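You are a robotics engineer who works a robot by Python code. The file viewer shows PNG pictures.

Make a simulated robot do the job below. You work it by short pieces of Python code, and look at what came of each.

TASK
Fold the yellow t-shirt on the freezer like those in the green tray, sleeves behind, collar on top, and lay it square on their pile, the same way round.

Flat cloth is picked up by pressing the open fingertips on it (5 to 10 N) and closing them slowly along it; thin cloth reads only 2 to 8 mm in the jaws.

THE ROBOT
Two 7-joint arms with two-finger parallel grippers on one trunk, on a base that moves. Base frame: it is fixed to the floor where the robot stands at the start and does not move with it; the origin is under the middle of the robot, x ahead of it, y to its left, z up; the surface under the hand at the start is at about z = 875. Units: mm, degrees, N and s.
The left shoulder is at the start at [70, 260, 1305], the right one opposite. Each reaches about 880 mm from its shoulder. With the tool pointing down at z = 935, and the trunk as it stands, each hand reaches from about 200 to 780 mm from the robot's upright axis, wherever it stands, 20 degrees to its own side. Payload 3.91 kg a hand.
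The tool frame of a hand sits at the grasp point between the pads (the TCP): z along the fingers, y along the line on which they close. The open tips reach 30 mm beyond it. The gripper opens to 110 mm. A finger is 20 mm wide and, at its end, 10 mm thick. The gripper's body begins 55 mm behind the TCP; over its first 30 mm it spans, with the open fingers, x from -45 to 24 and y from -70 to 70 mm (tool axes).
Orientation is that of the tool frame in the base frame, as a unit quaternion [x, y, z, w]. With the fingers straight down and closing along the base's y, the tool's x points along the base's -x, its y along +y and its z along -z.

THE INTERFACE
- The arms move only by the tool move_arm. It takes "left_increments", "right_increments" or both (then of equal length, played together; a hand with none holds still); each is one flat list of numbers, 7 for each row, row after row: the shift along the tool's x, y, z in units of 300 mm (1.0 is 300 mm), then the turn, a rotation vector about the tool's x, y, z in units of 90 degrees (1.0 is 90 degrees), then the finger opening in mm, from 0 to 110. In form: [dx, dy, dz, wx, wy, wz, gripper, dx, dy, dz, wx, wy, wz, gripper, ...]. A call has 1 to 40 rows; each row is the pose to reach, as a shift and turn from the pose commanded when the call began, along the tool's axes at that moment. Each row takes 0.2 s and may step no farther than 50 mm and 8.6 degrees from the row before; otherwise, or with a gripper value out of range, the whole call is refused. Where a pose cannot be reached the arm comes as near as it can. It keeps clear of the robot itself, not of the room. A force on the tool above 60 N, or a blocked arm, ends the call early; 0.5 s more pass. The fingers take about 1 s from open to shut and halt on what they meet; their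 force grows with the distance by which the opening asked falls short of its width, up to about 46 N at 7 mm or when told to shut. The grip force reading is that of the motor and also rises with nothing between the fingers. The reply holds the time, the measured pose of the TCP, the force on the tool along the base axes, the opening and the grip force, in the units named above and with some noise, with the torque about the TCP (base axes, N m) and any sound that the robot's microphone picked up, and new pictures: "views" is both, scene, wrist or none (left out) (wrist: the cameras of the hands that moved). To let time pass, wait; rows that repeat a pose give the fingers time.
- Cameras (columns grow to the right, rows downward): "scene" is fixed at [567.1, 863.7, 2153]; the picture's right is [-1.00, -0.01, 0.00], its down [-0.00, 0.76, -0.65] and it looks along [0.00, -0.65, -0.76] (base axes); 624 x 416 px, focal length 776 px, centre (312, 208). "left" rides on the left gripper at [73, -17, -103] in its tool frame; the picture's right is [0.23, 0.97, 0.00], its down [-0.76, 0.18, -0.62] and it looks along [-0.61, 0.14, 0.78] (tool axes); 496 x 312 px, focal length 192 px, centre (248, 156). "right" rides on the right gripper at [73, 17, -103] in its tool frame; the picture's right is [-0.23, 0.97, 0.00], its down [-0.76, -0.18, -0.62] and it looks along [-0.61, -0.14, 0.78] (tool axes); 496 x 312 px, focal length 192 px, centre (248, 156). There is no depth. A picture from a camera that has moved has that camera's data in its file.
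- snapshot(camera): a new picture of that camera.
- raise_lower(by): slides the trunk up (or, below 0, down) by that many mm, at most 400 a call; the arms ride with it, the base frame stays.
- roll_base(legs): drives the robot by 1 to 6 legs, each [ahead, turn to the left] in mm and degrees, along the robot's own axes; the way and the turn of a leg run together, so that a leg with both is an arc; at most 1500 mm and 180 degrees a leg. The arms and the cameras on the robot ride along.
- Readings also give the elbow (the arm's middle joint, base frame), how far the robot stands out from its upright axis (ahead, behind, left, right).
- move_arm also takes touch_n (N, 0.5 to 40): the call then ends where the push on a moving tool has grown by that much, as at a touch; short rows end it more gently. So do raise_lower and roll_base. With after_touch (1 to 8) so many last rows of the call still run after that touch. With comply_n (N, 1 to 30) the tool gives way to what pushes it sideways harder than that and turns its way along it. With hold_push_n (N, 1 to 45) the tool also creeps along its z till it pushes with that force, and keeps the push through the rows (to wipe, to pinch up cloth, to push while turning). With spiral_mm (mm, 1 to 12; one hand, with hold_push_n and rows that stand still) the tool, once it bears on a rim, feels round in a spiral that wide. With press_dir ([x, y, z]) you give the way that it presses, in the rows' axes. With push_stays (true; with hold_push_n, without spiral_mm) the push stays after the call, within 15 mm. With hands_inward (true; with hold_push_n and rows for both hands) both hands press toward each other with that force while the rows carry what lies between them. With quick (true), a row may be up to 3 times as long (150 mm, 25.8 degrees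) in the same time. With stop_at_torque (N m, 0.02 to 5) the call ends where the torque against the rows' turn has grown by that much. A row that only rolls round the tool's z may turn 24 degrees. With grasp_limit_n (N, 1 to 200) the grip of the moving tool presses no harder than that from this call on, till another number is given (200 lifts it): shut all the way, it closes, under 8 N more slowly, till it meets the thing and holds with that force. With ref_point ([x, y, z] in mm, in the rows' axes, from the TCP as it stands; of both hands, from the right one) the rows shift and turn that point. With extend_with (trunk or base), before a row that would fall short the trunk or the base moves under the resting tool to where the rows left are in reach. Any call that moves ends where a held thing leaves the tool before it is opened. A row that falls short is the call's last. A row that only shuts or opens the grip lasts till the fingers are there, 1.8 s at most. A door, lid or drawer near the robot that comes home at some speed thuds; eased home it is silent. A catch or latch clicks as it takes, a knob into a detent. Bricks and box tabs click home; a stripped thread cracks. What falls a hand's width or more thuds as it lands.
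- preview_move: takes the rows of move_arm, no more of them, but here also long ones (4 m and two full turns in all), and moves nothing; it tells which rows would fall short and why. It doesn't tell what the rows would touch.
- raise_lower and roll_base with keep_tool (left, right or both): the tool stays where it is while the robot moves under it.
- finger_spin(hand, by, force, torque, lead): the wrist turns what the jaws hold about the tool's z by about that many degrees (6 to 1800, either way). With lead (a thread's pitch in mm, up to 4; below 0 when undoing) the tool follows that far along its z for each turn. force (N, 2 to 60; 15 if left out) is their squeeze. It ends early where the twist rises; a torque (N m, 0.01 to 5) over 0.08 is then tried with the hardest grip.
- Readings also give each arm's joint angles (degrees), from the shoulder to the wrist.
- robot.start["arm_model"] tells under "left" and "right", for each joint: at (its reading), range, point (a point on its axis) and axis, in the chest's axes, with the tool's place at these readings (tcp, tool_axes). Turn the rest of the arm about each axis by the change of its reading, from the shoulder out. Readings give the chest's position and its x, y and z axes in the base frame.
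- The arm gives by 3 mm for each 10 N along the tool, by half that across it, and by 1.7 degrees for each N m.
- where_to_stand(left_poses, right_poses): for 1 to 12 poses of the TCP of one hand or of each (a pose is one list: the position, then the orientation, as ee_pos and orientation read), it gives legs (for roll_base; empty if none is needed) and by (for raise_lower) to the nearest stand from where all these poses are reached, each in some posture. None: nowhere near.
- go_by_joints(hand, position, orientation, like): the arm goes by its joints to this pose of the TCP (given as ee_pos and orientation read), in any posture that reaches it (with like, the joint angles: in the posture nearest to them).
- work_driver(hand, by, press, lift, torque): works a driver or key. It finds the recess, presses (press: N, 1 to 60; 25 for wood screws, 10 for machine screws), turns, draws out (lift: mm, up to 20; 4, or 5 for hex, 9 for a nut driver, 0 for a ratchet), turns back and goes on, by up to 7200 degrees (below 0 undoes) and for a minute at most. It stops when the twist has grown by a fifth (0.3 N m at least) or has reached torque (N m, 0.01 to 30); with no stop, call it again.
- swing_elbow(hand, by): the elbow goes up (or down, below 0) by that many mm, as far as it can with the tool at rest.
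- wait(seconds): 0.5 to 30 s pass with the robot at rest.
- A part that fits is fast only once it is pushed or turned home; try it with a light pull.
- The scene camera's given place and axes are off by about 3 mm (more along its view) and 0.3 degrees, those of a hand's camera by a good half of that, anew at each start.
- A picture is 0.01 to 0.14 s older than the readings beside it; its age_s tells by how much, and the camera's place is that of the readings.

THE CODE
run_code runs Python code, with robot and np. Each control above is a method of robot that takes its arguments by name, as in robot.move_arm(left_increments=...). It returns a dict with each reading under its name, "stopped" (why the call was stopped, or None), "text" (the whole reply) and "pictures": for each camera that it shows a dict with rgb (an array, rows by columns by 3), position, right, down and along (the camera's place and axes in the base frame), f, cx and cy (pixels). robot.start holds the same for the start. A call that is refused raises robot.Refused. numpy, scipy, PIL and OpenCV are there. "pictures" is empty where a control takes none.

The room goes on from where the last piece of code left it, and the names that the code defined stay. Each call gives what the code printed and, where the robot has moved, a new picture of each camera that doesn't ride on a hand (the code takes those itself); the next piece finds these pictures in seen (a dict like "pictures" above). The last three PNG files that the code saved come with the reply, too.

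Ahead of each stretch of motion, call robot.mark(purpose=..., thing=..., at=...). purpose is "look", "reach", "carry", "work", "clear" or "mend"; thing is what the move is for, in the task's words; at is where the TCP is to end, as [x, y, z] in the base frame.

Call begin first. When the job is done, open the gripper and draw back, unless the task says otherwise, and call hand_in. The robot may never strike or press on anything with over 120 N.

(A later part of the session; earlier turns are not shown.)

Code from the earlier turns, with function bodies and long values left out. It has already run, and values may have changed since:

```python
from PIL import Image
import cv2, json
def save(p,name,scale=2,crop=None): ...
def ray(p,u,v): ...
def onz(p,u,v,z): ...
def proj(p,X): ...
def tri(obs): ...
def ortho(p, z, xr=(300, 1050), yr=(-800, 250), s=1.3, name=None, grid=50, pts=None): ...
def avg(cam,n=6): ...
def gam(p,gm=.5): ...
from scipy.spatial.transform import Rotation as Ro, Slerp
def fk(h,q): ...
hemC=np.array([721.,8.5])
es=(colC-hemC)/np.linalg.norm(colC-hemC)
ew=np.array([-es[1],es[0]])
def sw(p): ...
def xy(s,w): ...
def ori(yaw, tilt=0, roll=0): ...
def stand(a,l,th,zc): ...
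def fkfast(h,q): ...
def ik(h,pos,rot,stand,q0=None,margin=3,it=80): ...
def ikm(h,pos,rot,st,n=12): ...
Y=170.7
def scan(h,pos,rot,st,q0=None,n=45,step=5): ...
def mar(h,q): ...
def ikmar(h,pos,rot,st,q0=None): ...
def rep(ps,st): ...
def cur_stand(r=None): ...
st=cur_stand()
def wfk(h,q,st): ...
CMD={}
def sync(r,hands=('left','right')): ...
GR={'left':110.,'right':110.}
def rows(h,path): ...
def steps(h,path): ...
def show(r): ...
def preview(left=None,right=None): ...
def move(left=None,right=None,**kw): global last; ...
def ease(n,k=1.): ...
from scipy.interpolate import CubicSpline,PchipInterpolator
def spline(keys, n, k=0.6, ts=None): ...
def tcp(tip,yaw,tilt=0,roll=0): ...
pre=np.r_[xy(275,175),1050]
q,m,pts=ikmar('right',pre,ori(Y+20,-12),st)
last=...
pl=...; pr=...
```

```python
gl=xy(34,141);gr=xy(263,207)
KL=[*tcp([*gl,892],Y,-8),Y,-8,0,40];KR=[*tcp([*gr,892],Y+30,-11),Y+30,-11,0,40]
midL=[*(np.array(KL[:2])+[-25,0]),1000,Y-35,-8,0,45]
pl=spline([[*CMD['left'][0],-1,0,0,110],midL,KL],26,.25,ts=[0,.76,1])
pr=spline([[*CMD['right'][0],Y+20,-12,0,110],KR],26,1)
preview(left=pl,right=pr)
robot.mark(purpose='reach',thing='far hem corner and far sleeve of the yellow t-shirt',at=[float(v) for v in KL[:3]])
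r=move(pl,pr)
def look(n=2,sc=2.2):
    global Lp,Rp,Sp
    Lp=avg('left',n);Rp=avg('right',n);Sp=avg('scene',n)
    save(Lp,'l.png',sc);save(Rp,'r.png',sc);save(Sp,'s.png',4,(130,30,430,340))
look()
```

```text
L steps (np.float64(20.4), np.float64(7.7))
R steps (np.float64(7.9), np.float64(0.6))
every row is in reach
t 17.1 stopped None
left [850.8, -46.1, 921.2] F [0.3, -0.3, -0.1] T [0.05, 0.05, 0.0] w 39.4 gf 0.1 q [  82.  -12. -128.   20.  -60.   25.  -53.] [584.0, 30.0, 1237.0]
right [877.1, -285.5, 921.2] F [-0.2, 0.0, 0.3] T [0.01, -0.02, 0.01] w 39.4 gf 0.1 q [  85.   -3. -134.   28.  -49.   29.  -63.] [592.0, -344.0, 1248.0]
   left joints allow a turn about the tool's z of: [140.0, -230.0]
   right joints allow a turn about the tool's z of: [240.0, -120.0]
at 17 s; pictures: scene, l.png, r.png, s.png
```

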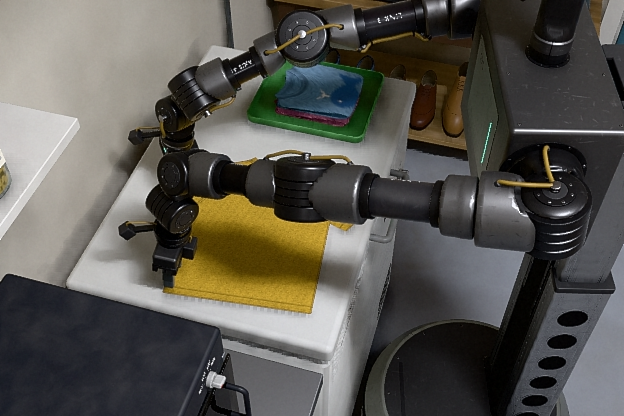

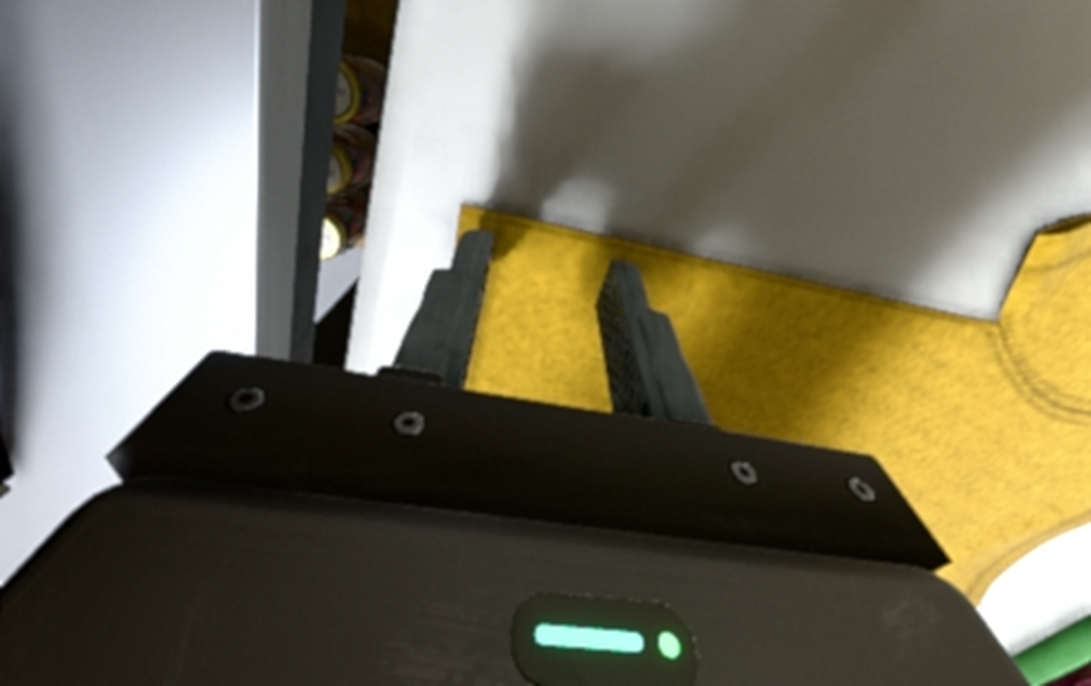

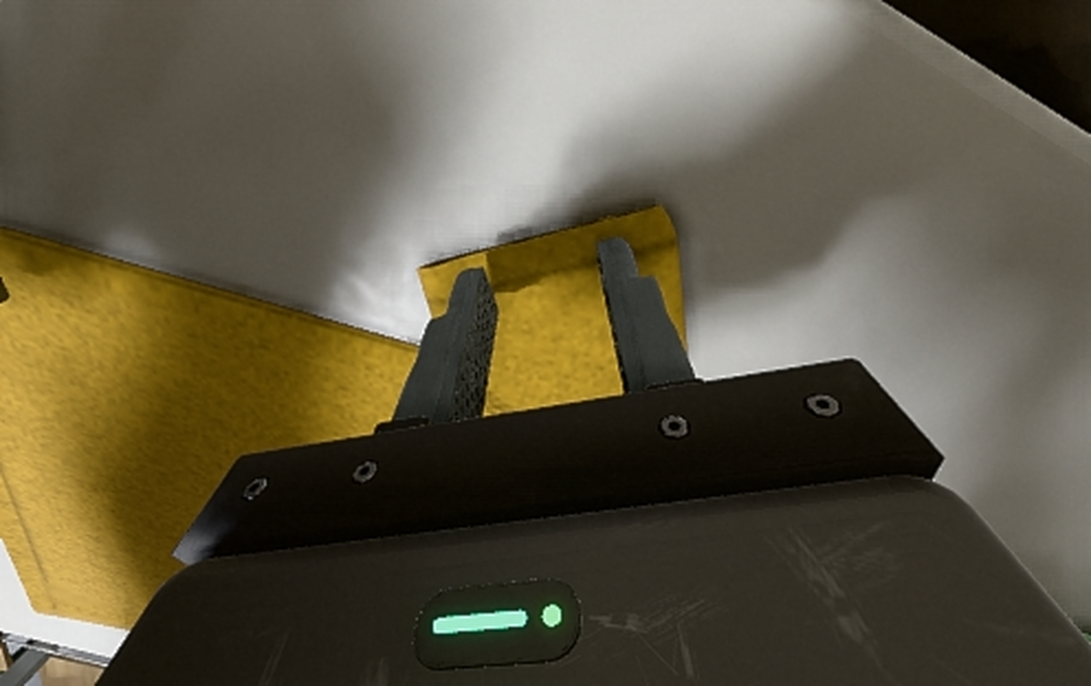

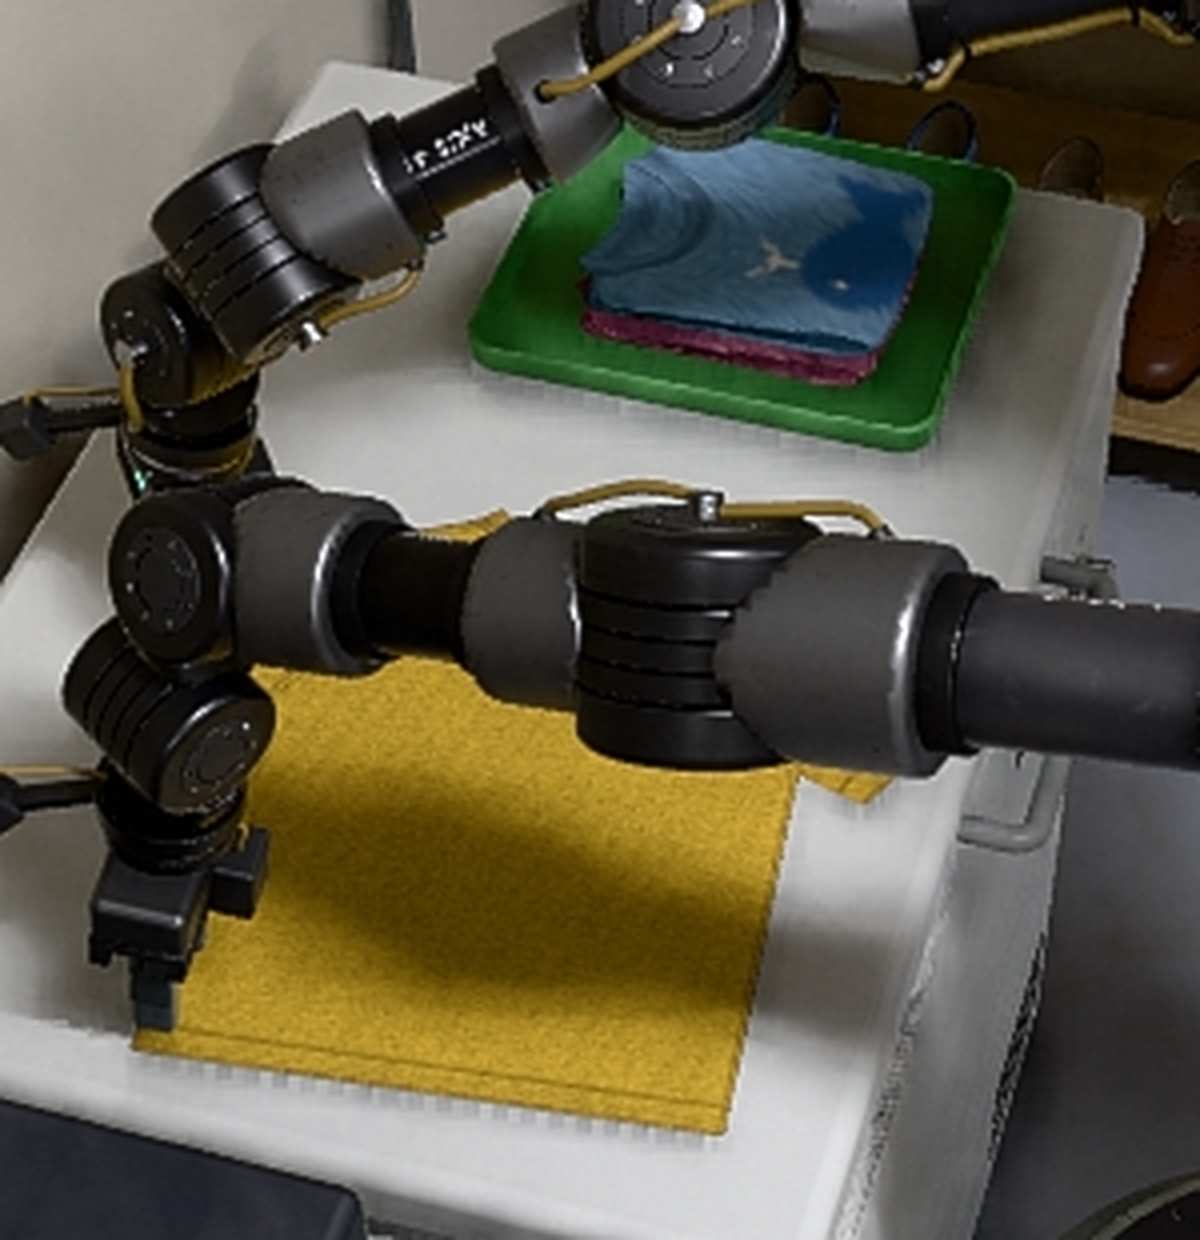

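```python
def line(h,d,n,g=None,k=0):
    p,ro=CMD[h];g0=GR[h];g=g0 if g is None else g
    return [(p+np.array(d,float)*t,ro,g0+(g-g0)*t) for t in ease(n,k)]
robot.mark(purpose='reach',thing='far hem corner and far sleeve of the yellow t-shirt',at=[float(v) for v in CMD['left'][0]+[0,0,-15]])
r=move(line('left',[0,0,-18],6),line('right',[0,0,-18],6),touch_n=2)
```

```text
t 18.9 stopped stopped in row 6 (right hand): the force on the tool changed by as much as was asked; the commanded pose now lies on the row's line, as far along as the tool got
left [850.8, -46.9, 909.4] F [0.5, 0.0, 0.6] T [-0.01, 0.04, 0.0] w 39.4 gf 0.0 q [  81.  -13. -133.   20.  -57.   29.  -50.] [581.0, 25.0, 1227.0]
right [877.1, -286.2, 909.0] F [-0.2, 0.4, 1.1] T [-0.03, -0.06, -0.01] w 39.4 gf 0.0 q [  83.   -4. -136.   25.  -47.   31.  -63.] [589.0, -337.0, 1235.0]
   left joints allow a turn about the tool's z of: [140.0, -220.0]
   right joints allow a turn about the tool's z of: [240.0, -120.0]
   stopped in row 6 (right hand): the force on the tool changed by as much as was asked; the commanded pose now lies on the row's line, as far along as the tool got
at 19 s; pictures: scene
```

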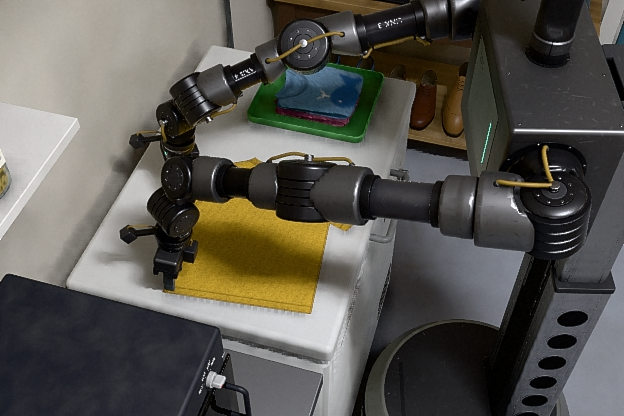

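```python
def pinch_path(h,shift=(0,0,0),still=5,gs=(36,32,28,24,20,16,12,0,0)):
    p,ro=CMD[h];g0=GR[h];out=[(p,ro,g0)]*still
    for g in gs: out.append((p+np.array(shift,float)*min(1,(g0-g)/(g0-4)),ro,g))
    return out
robot.mark(purpose='work',thing='pinch the far side of the yellow t-shirt',at=[float(v) for v in CMD['left'][0]+np.r_[14*es,0]])
r=move(pinch_path('left',np.r_[14*es,0]),pinch_path('right'),hold_push_n=7)
look()
```

```text
t 22.1 stopped None
left [848.4, -59.1, 908.7] F [0.1, 1.1, 7.0] T [0.04, 0.0, -0.02] w 4.6 gf 14.8 q [  80.  -16. -140.   18.  -54.   34.  -45.] [575.0, 11.0, 1221.0]
right [877.2, -286.0, 908.5] F [0.3, 1.3, 7.3] T [0.01, -0.02, -0.01] w 3.8 gf 15.5 q [  82.   -5. -138.   22.  -47.   34.  -62.] [587.0, -330.0, 1229.0]
   left joints allow a turn about the tool's z of: [140.0, -220.0]
   right joints allow a turn about the tool's z of: [240.0, -120.0]
at 22 s; pictures: scene, l.png, r.png, s.png
```

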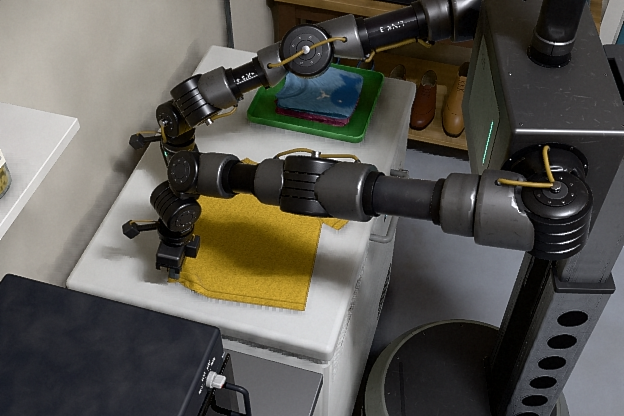

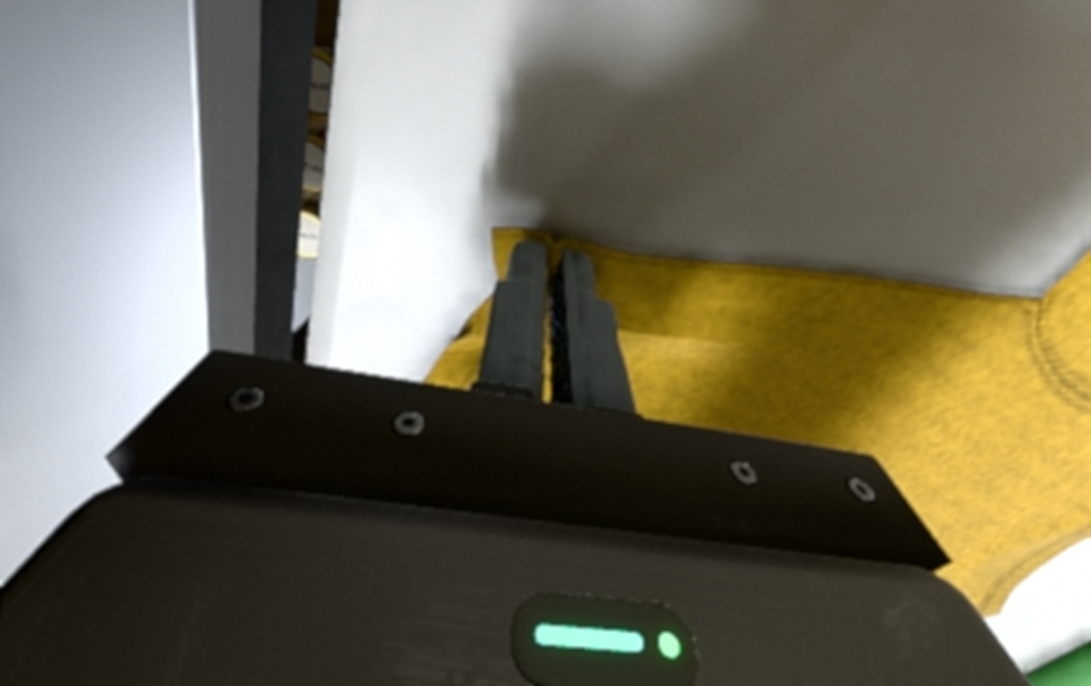

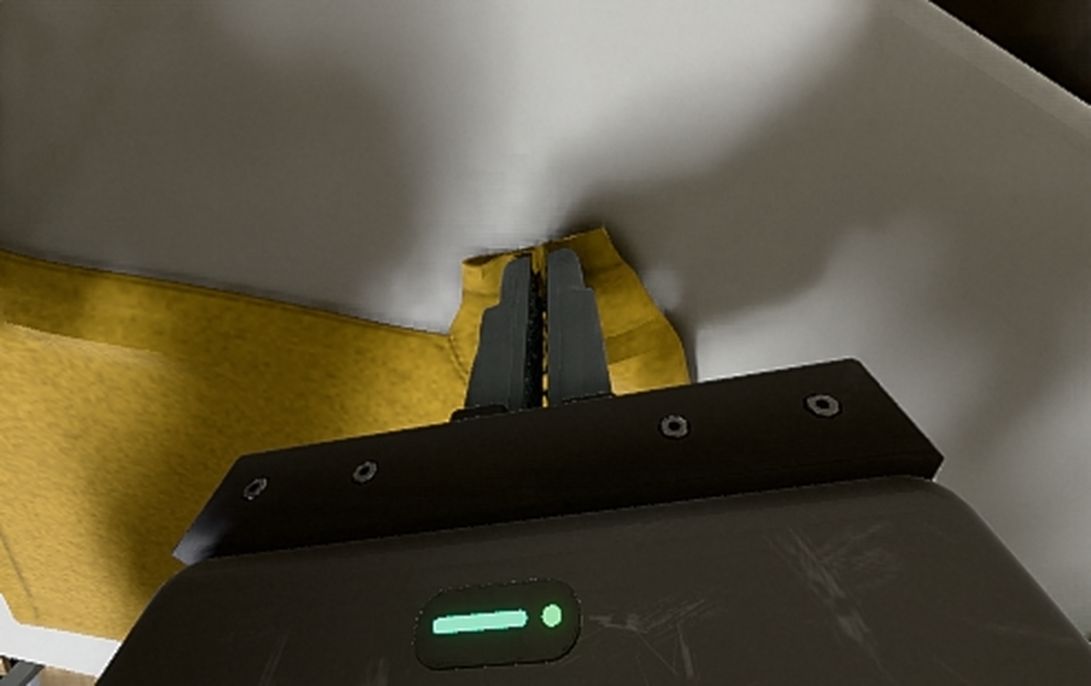

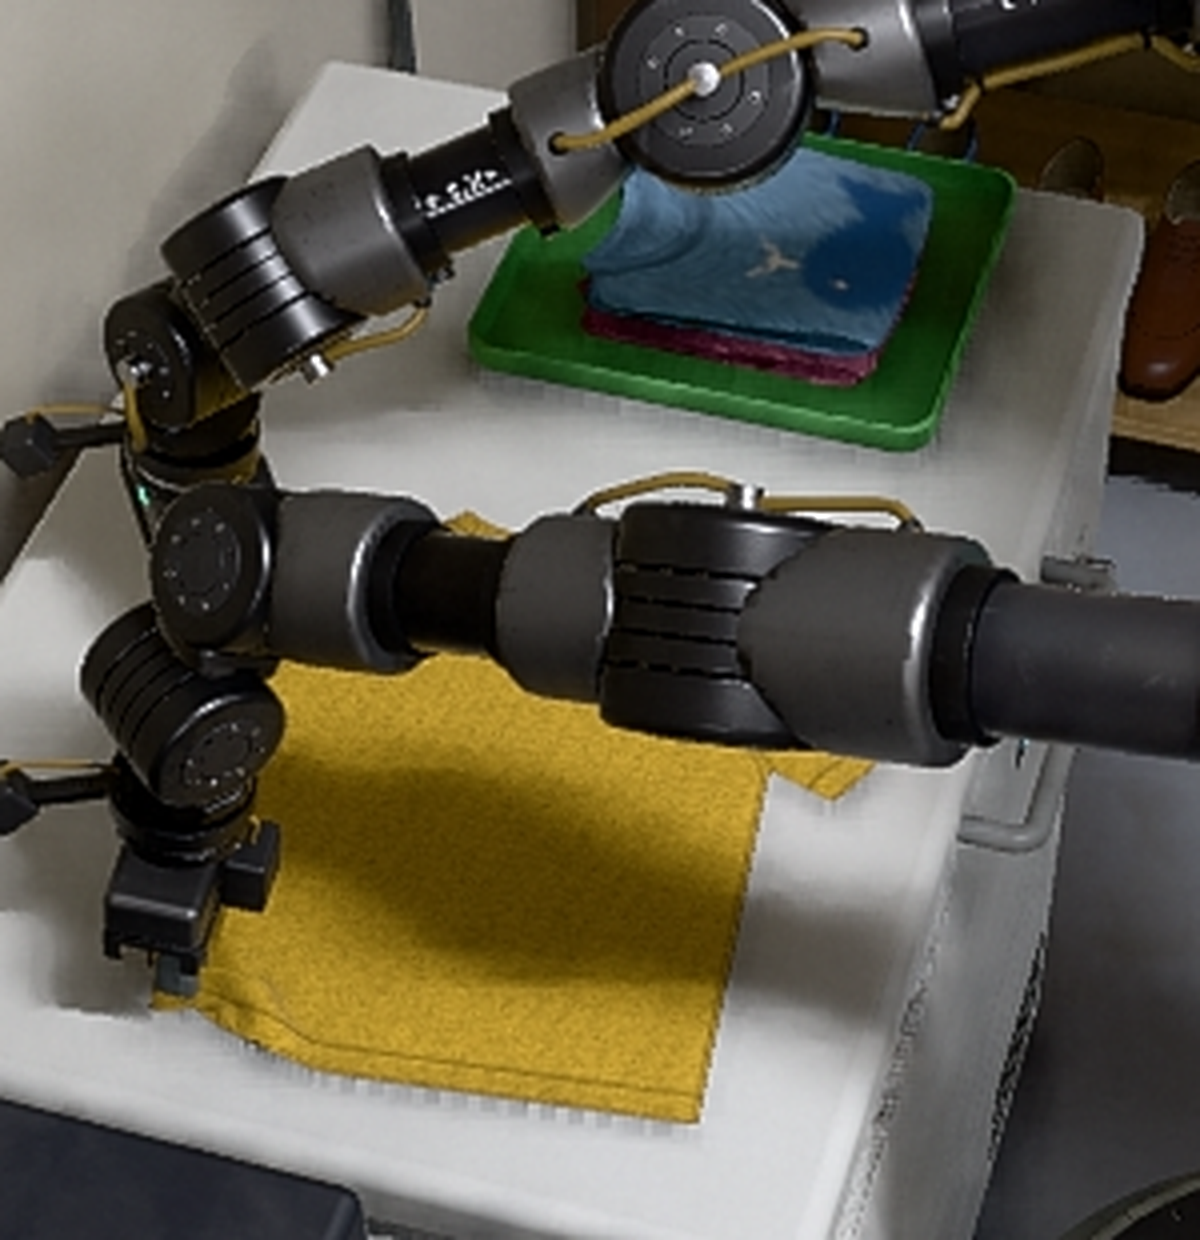

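```python
def orthoS(p,z=878,sr=(-60,460),wr=(-270,270),s=2.0,name=None,grid=50,pts=None):
    # shirt frame view: up=+w (away), right=+s (toward collar)
    H=int((wr[1]-wr[0])*s);W=int((sr[1]-sr[0])*s)
    ws=wr[1]-(np.arange(H)+.5)/s; ss=sr[0]+(np.arange(W)+.5)/s
    Wg,Sg=np.meshgrid(ws,ss,indexing='ij')
    XY=hemC+Sg[...,None]*es+Wg[...,None]*ew
    X3=np.concatenate([XY,np.full((H,W,1),z)],-1)
    uv=proj(p,X3).astype(np.float32)
    uv[((X3-p['position'])@p['along'])<1]=-10
    im=np.ascontiguousarray(cv2.remap(np.asarray(p['rgb']).astype(np.uint8),uv[...,0]-.5,uv[...,1]-.5,cv2.INTER_CUBIC))
    ov=im.copy()
    for w in range(int(np.ceil(wr[0]/grid)*grid),wr[1],grid): cv2.line(ov,(0,int((wr[1]-w)*s)),(W,int((wr[1]-w)*s)),(0,0,255),1)
    for a in range(int(np.ceil(sr[0]/grid)*grid),sr[1],grid): cv2.line(ov,(int((a-sr[0])*s),0),(int((a-sr[0])*s),H),(0,0,255),1)
    im=cv2.addWeighted(ov,.25,im,.75,0)
    for w in range(int(np.ceil(wr[0]/grid)*grid),wr[1],grid): cv2.putText(im,str(w),(2,int((wr[1]-w)*s)-2),0,.45,(255,0,0),1)
    for a in range(int(np.ceil(sr[0]/grid)*grid),sr[1],grid): cv2.putText(im,str(a),(int((a-sr[0])*s)+2,12),0,.45,(255,0,0),1)
    if pts is not None:
        for q in pts: cv2.circle(im,(int((q[0]-sr[0])*s),int((wr[1]-q[1])*s)),3,(255,0,255),-1)
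    if name: Image.fromarray(im).save(name)
    return im
OUT=[(0,150),(0,-150),(228,150),(228,-151),(214,187),(214,-189),(294,237),(294,-238),(396,48),(396,-50)]
orthoS(Sp,name='o1.png',pts=OUT);orthoS(Lp,name='o2.png',pts=OUT);orthoS(Rp,name='o3.png',pts=OUT)
for h in CMD: print(h,sw(CMD[h][0]+30*CMD[h][1].as_matrix()[:,2]))
```

```text
left [ 45.9 140.9]
right [262.7 206.7]
at 22 s; pictures: o1.png, o2.png, o3.png
```

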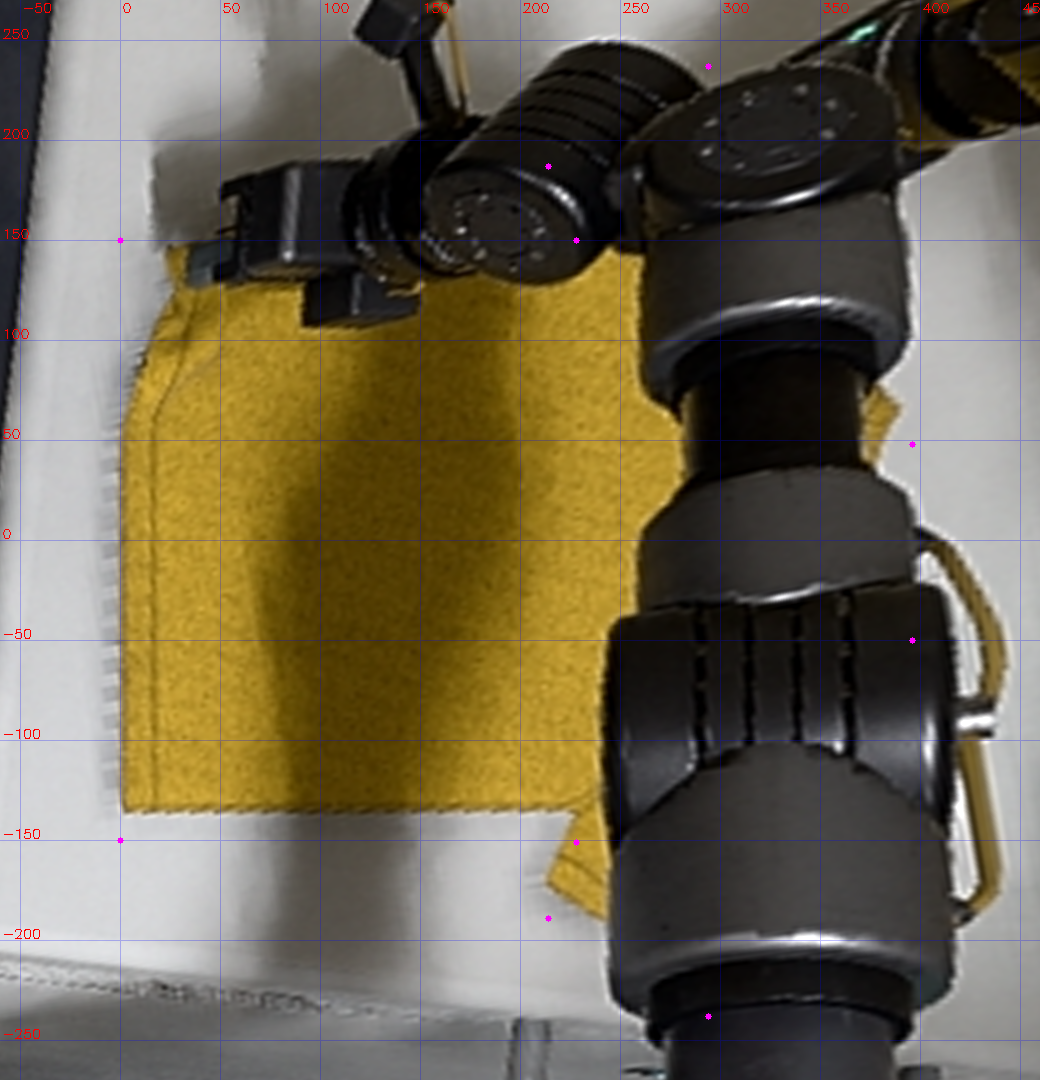

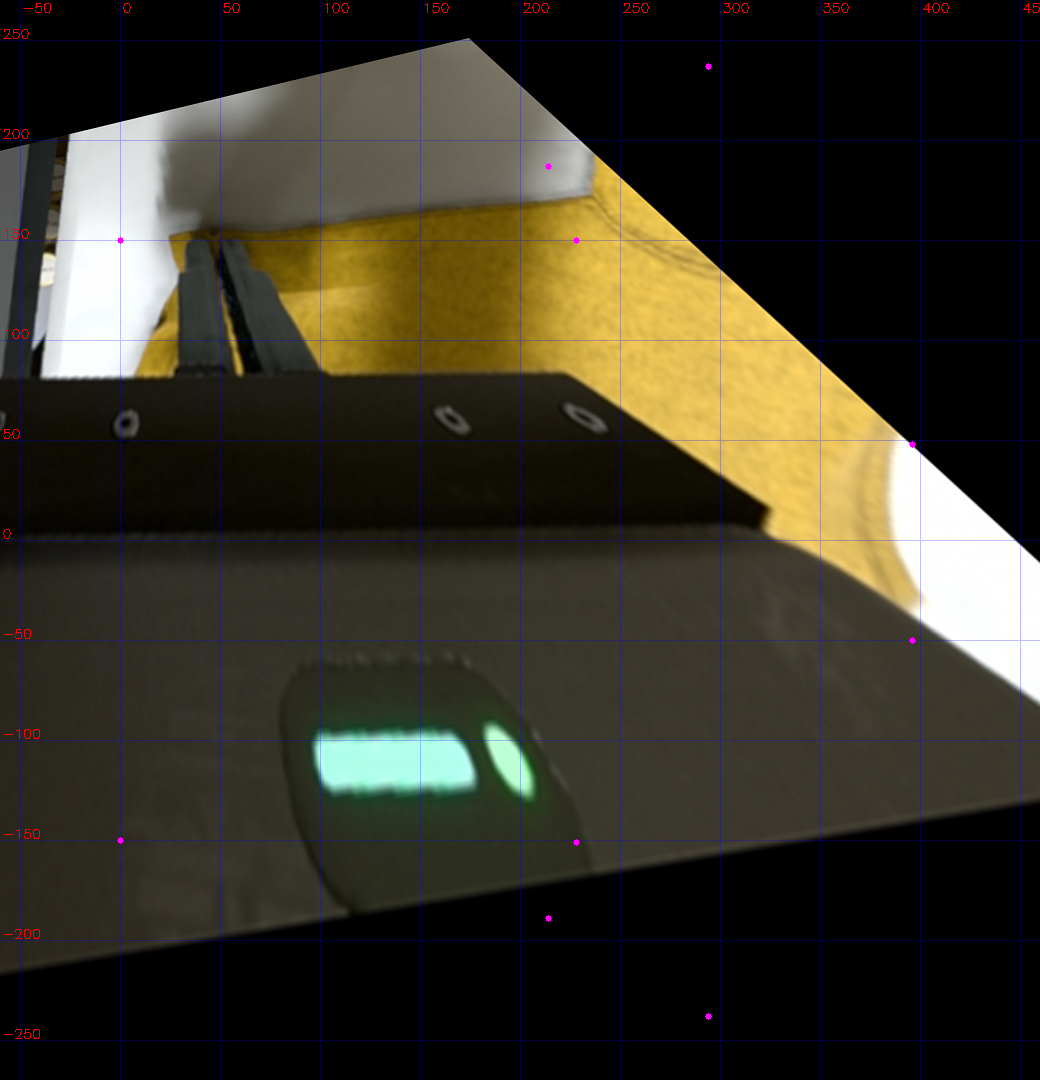

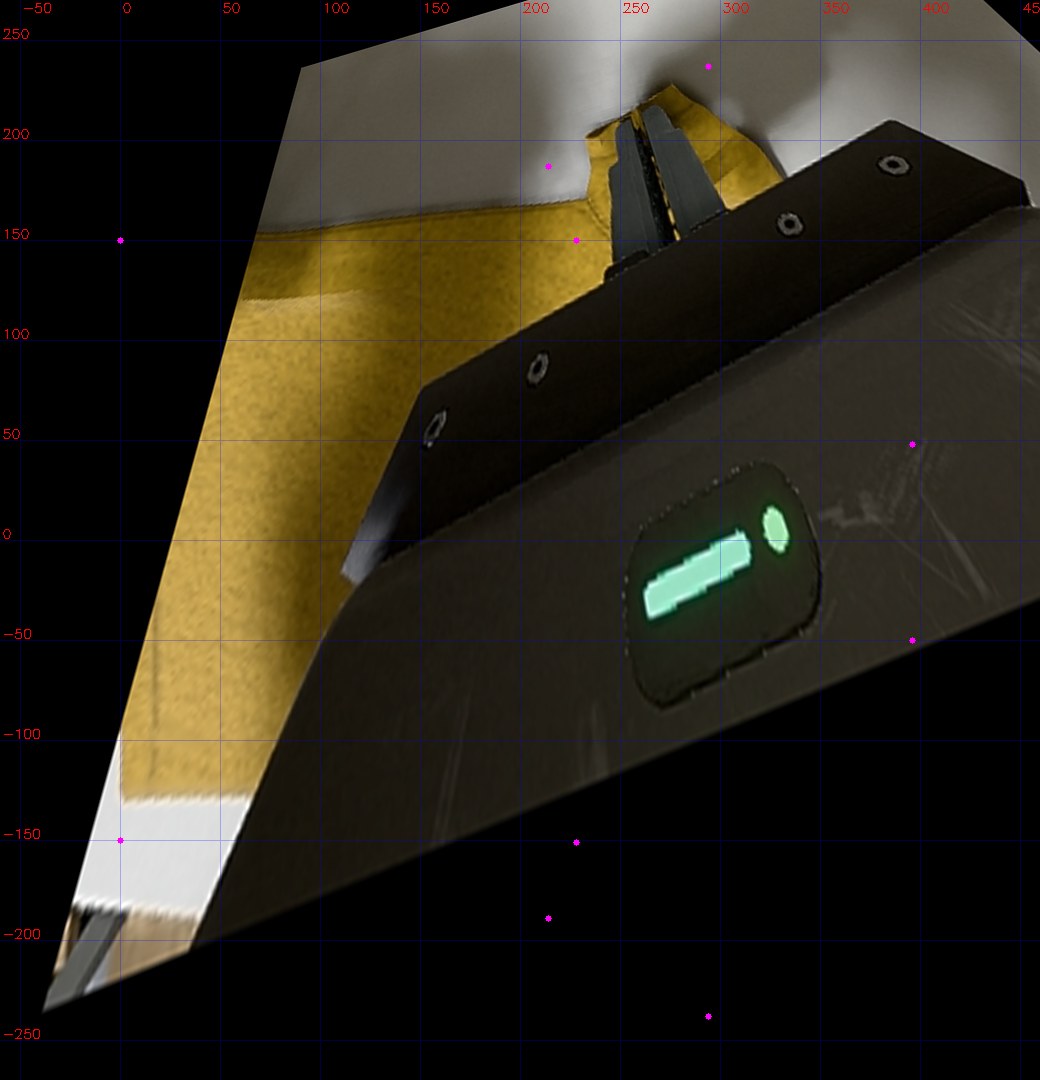

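```python
def arc(s0,s1,w0,w1,z0,z1,hgt,y0,y1,t0,t1,ts,g=0,tp=1.0):
    out=[]
    for t in ts:
        a=np.pi*t;c=(1-np.cos(a))/2
        w=w0+(w1-w0)*c;s=s0+(s1-s0)*c;z=z0+(z1-z0)*c+hgt*np.sin(a)
        y=y0+(y1-y0)*t;tl=t0+(t1-t0)*t**tp
        out.append((tcp([*xy(s,w),z],y,tl),ori(y,tl),g))
    return out
ts=ease(24,.5)
for tl,yr in [(-50,-20),(-45,-10),(-40,-10)]:
    pl=arc(46,44,141,60,879,895,38,Y,Y,-8,-50,ts)
    pr=arc(263,263,207,-6,879,895,85,Y+30,Y+yr,-11,tl,ts)
    preview(pl,pr)
```

```text
L steps (np.float64(7.9), np.float64(2.2))
R steps (np.float64(18.9), np.float64(3.4))
every row is in reach
L steps (np.float64(7.9), np.float64(2.2))
R steps (np.float64(18.9), np.float64(2.8))
every row is in reach
L steps (np.float64(7.9), np.float64(2.2))
R steps (np.float64(18.7), np.float64(2.6))
every row is in reach
at 22 s; pictures: scene
```

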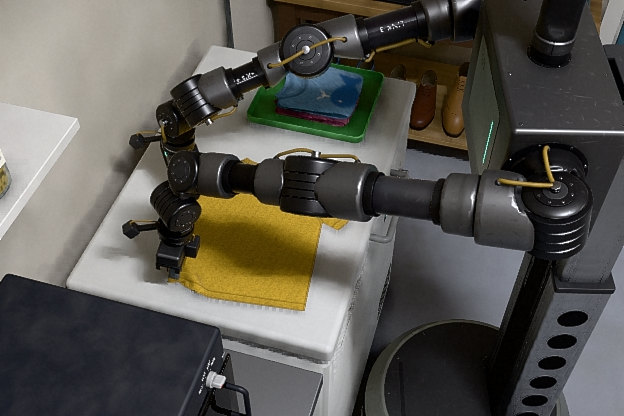

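```python
AL=lambda ts,w1=60:arc(46,44,141,w1,879,895,50,Y,Y,-8,-50,ts,tp=1.3)
AR=lambda ts,w1=-6:arc(263,263,207,w1,879,895,100,Y+30,Y-20,-11,-50,ts,tp=1.3)
ts=0.66*ease(15,.5)
robot.mark(purpose='work',thing='fold the far side and sleeve of the yellow t-shirt over',at=[float(v) for v in AR([1])[0][0]])
r=move(AL(ts),AR(ts));look()
```

```text
t 25.5 stopped None
left [778.1, -46.6, 955.7] F [0.5, -0.2, -0.4] T [-0.01, 0.05, 0.0] w 4.6 gf 14.5 q [  88.   13. -112.   90.  -54.  -32.  -26.] [603.0, 194.0, 1281.0]
right [711.8, -256.0, 1000.5] F [-0.1, 0.4, 0.5] T [-0.05, 0.02, -0.02] w 3.8 gf 13.7 q [  98.   10. -118.  108.  -73.  -33.   20.] [593.0, -427.0, 1342.0]
   left joints allow a turn about the tool's z of: [160.0, -230.0]
   right joints allow a turn about the tool's z of: [150.0, -200.0]
at 26 s; pictures: scene, l.png, r.png, s.png
```

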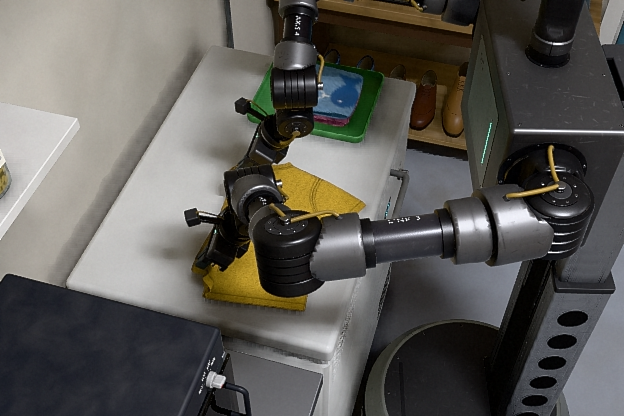

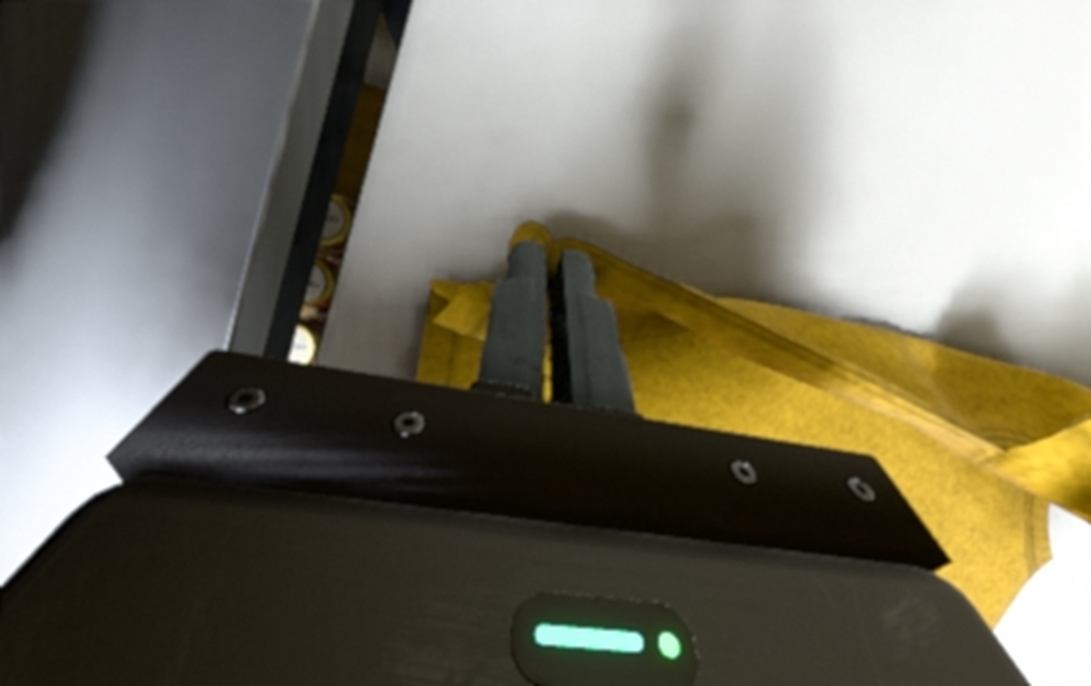

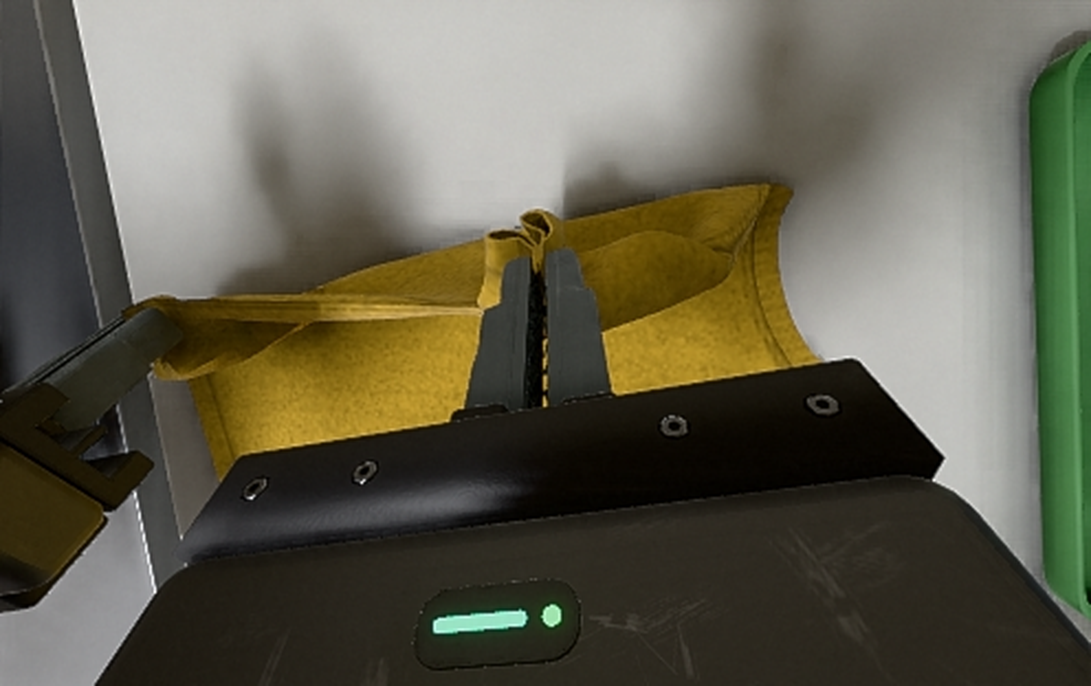

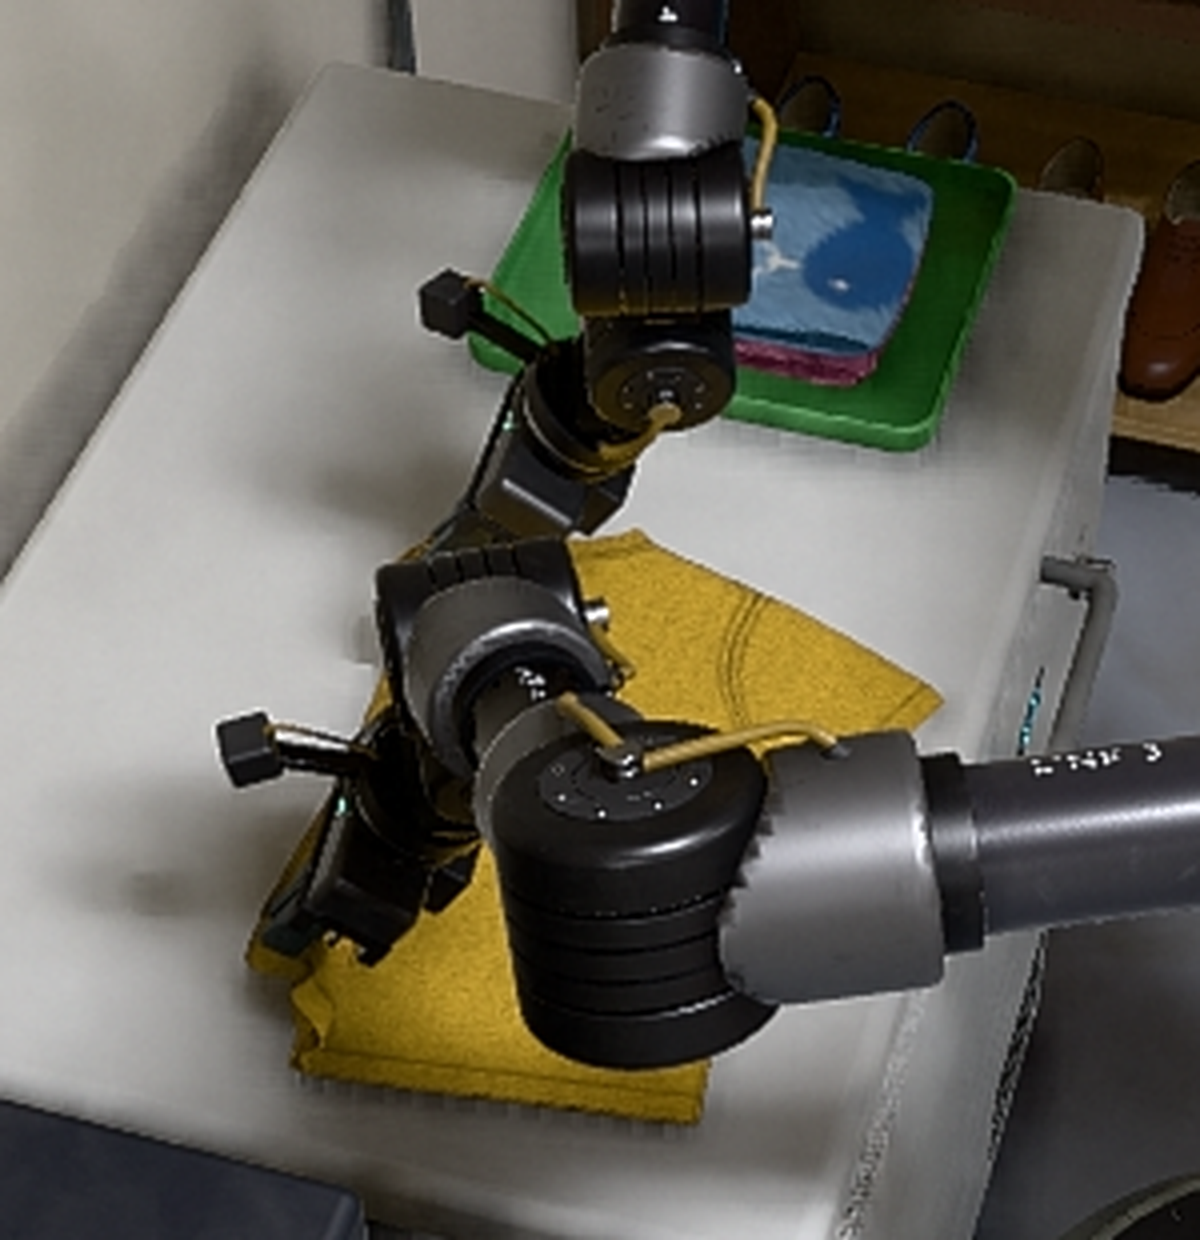

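```python
OUT2=[(s,w+17) for s,w in OUT]+[(s,100) for s in range(0,400,50)]
orthoS(Sp,name='o1.png',pts=OUT2);orthoS(Lp,884,name='o2.png',pts=OUT2,wr=(-120,200));orthoS(Rp,884,name='o3.png',pts=OUT2,wr=(-120,200))
for h in CMD: t=CMD[h][0]+30*CMD[h][1].as_matrix()[:,2];print(h,sw(t),t[2])
```

```text
left [44.5 81. ] 934.6693633950068
right [263.   49.2] 978.4846973972001
at 26 s; pictures: o1.png, o2.png, o3.png
```

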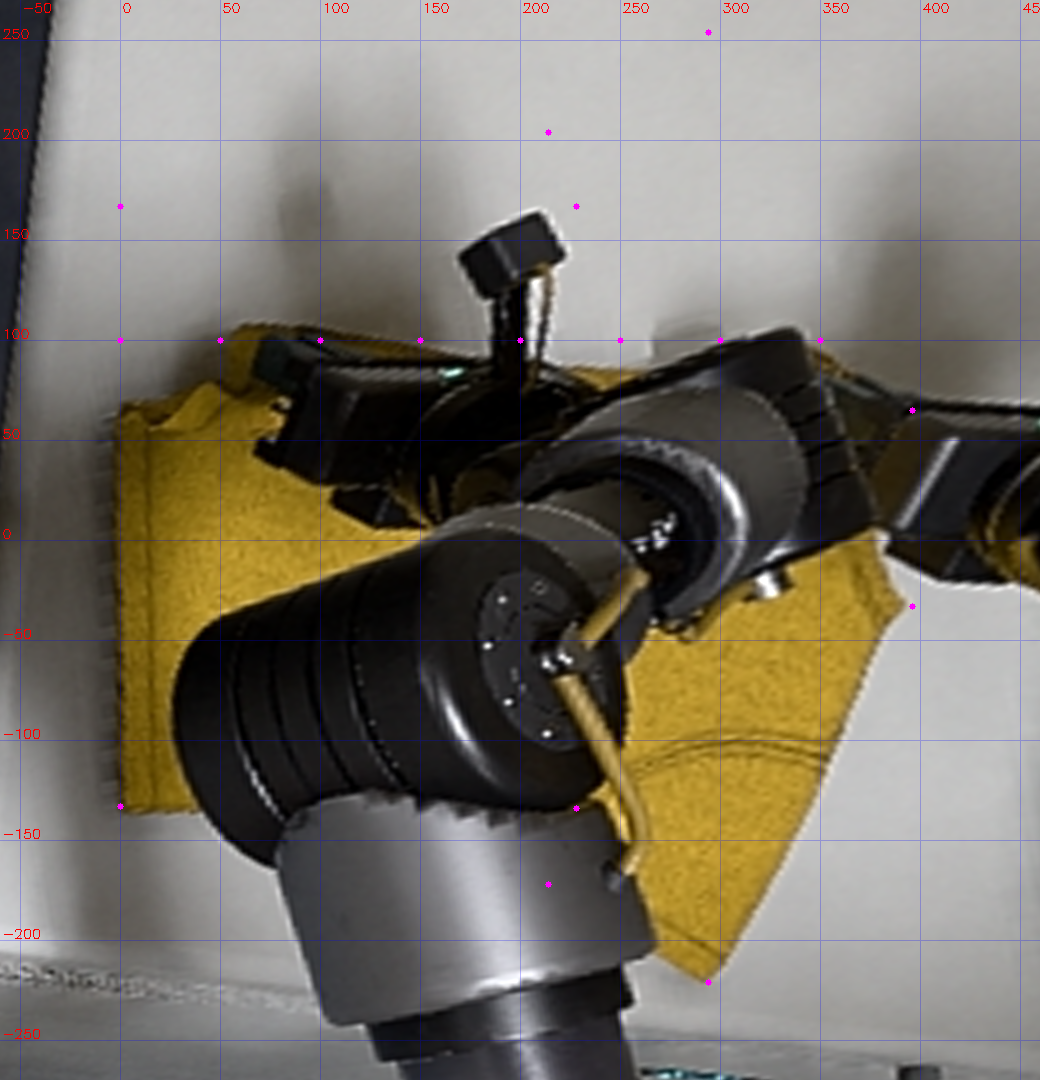

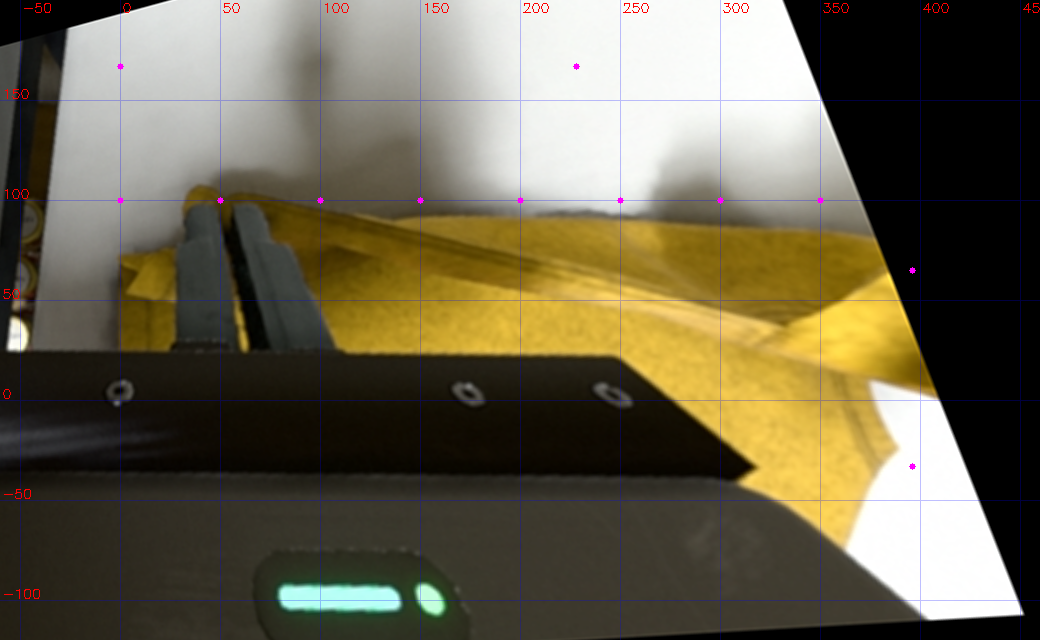

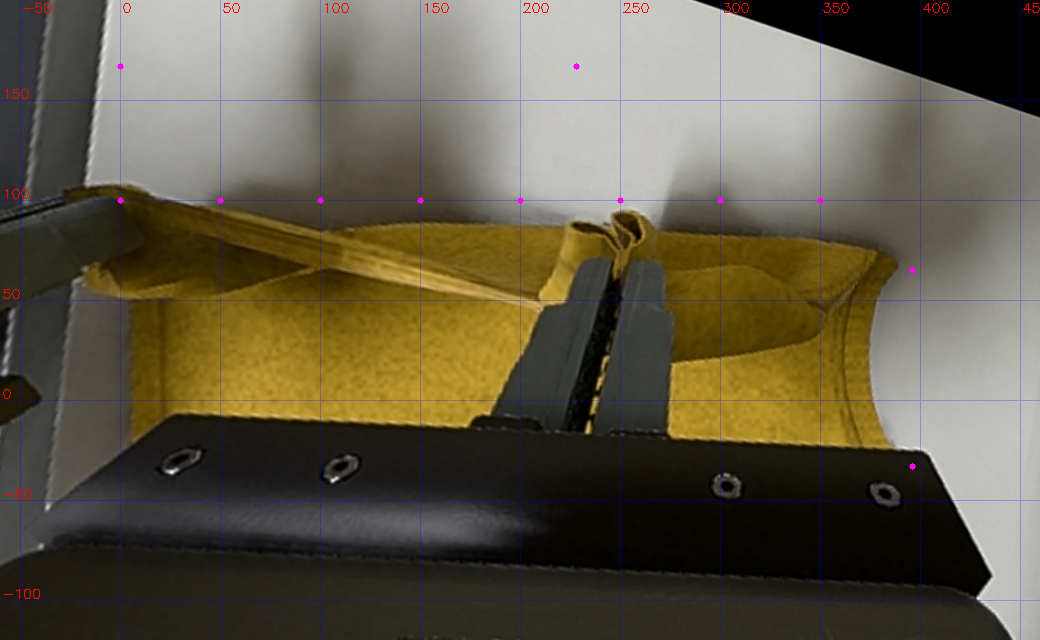

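```python
def state(h):
    p,ro=CMD[h];M=ro.as_matrix();tip=p+30*M[:,2]
    # invert ori(): R = Rz(yaw) Rx(roll) Ry(-tilt) R0
    e=(ro*Ro.from_quat([0,1,0,0]).inv()).as_euler('ZXY',degrees=True)
    d=tip[:2]-hemC
    return np.array([d@es,d@ew,tip[2],e[0]%360,-e[2],e[1],GR[h]])
def tips(h,keys,n,k=.6,ts=None):
    # keys in shirt frame: s,w,z(tip),yaw,tilt,roll,grip ; starts from the present pose
    s0=state(h);s0[3]+=360*np.round((keys[0][3]-s0[3])/360)
    K=np.array([s0]+list(keys),float)
    if ts is None: ts=np.linspace(0,1,len(K))
    V=PchipInterpolator(ts,K)(ease(n,k))
    return [(tcp([*xy(v[0],v[1]),v[2]],*v[3:6]),ori(*v[3:6]),v[6]) for v in V]
print(state('left').round(1),state('right').round(1))
pl=tips('left',[[42,92,914,Y,-42,0,0],[40,80,897,Y,-50,0,0]],12)
pr=tips('right',[[264,42,940,Y-12,-42,0,0],[266,22,905,Y-20,-50,0,0]],12)
preview(pl,pr)
r=move(pl,pr);look()
orthoS(Lp,884,name='o2.png',pts=OUT2,wr=(-120,200));orthoS(Rp,884,name='o3.png',pts=OUT2,wr=(-120,200))
save(Sp,'s.png',4,(130,30,430,340))
```

```text
[ 44.5  81.  934.7 170.7 -32.5   0.    0. ] [263.   49.2 978.5 167.7 -33.7   0.    0. ]
L steps (np.float64(5.0), np.float64(2.0))
R steps (np.float64(9.4), np.float64(2.6))
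every row is in reach
t 28.8 stopped None
left [771.3, -40.4, 912.7] F [0.8, -0.5, 0.3] T [-0.03, 0.02, -0.02] w 4.6 gf 14.6 q [  82.   16. -123.   95.  -28.  -55.  -37.] [595.0, 211.0, 1236.0]
right [680.2, -246.6, 921.7] F [0.0, 0.6, 1.2] T [0.03, 0.07, 0.01] w 3.8 gf 14.7 q [  90.  -16. -141.   98.  -84.  -35.   66.] [580.0, -264.0, 1281.0]
   left joints allow a turn about the tool's z of: [160.0, -290.0]
   right joints allow a turn about the tool's z of: [100.0, -240.0]
at 29 s; pictures: scene, o2.png, o3.png, s.png
```

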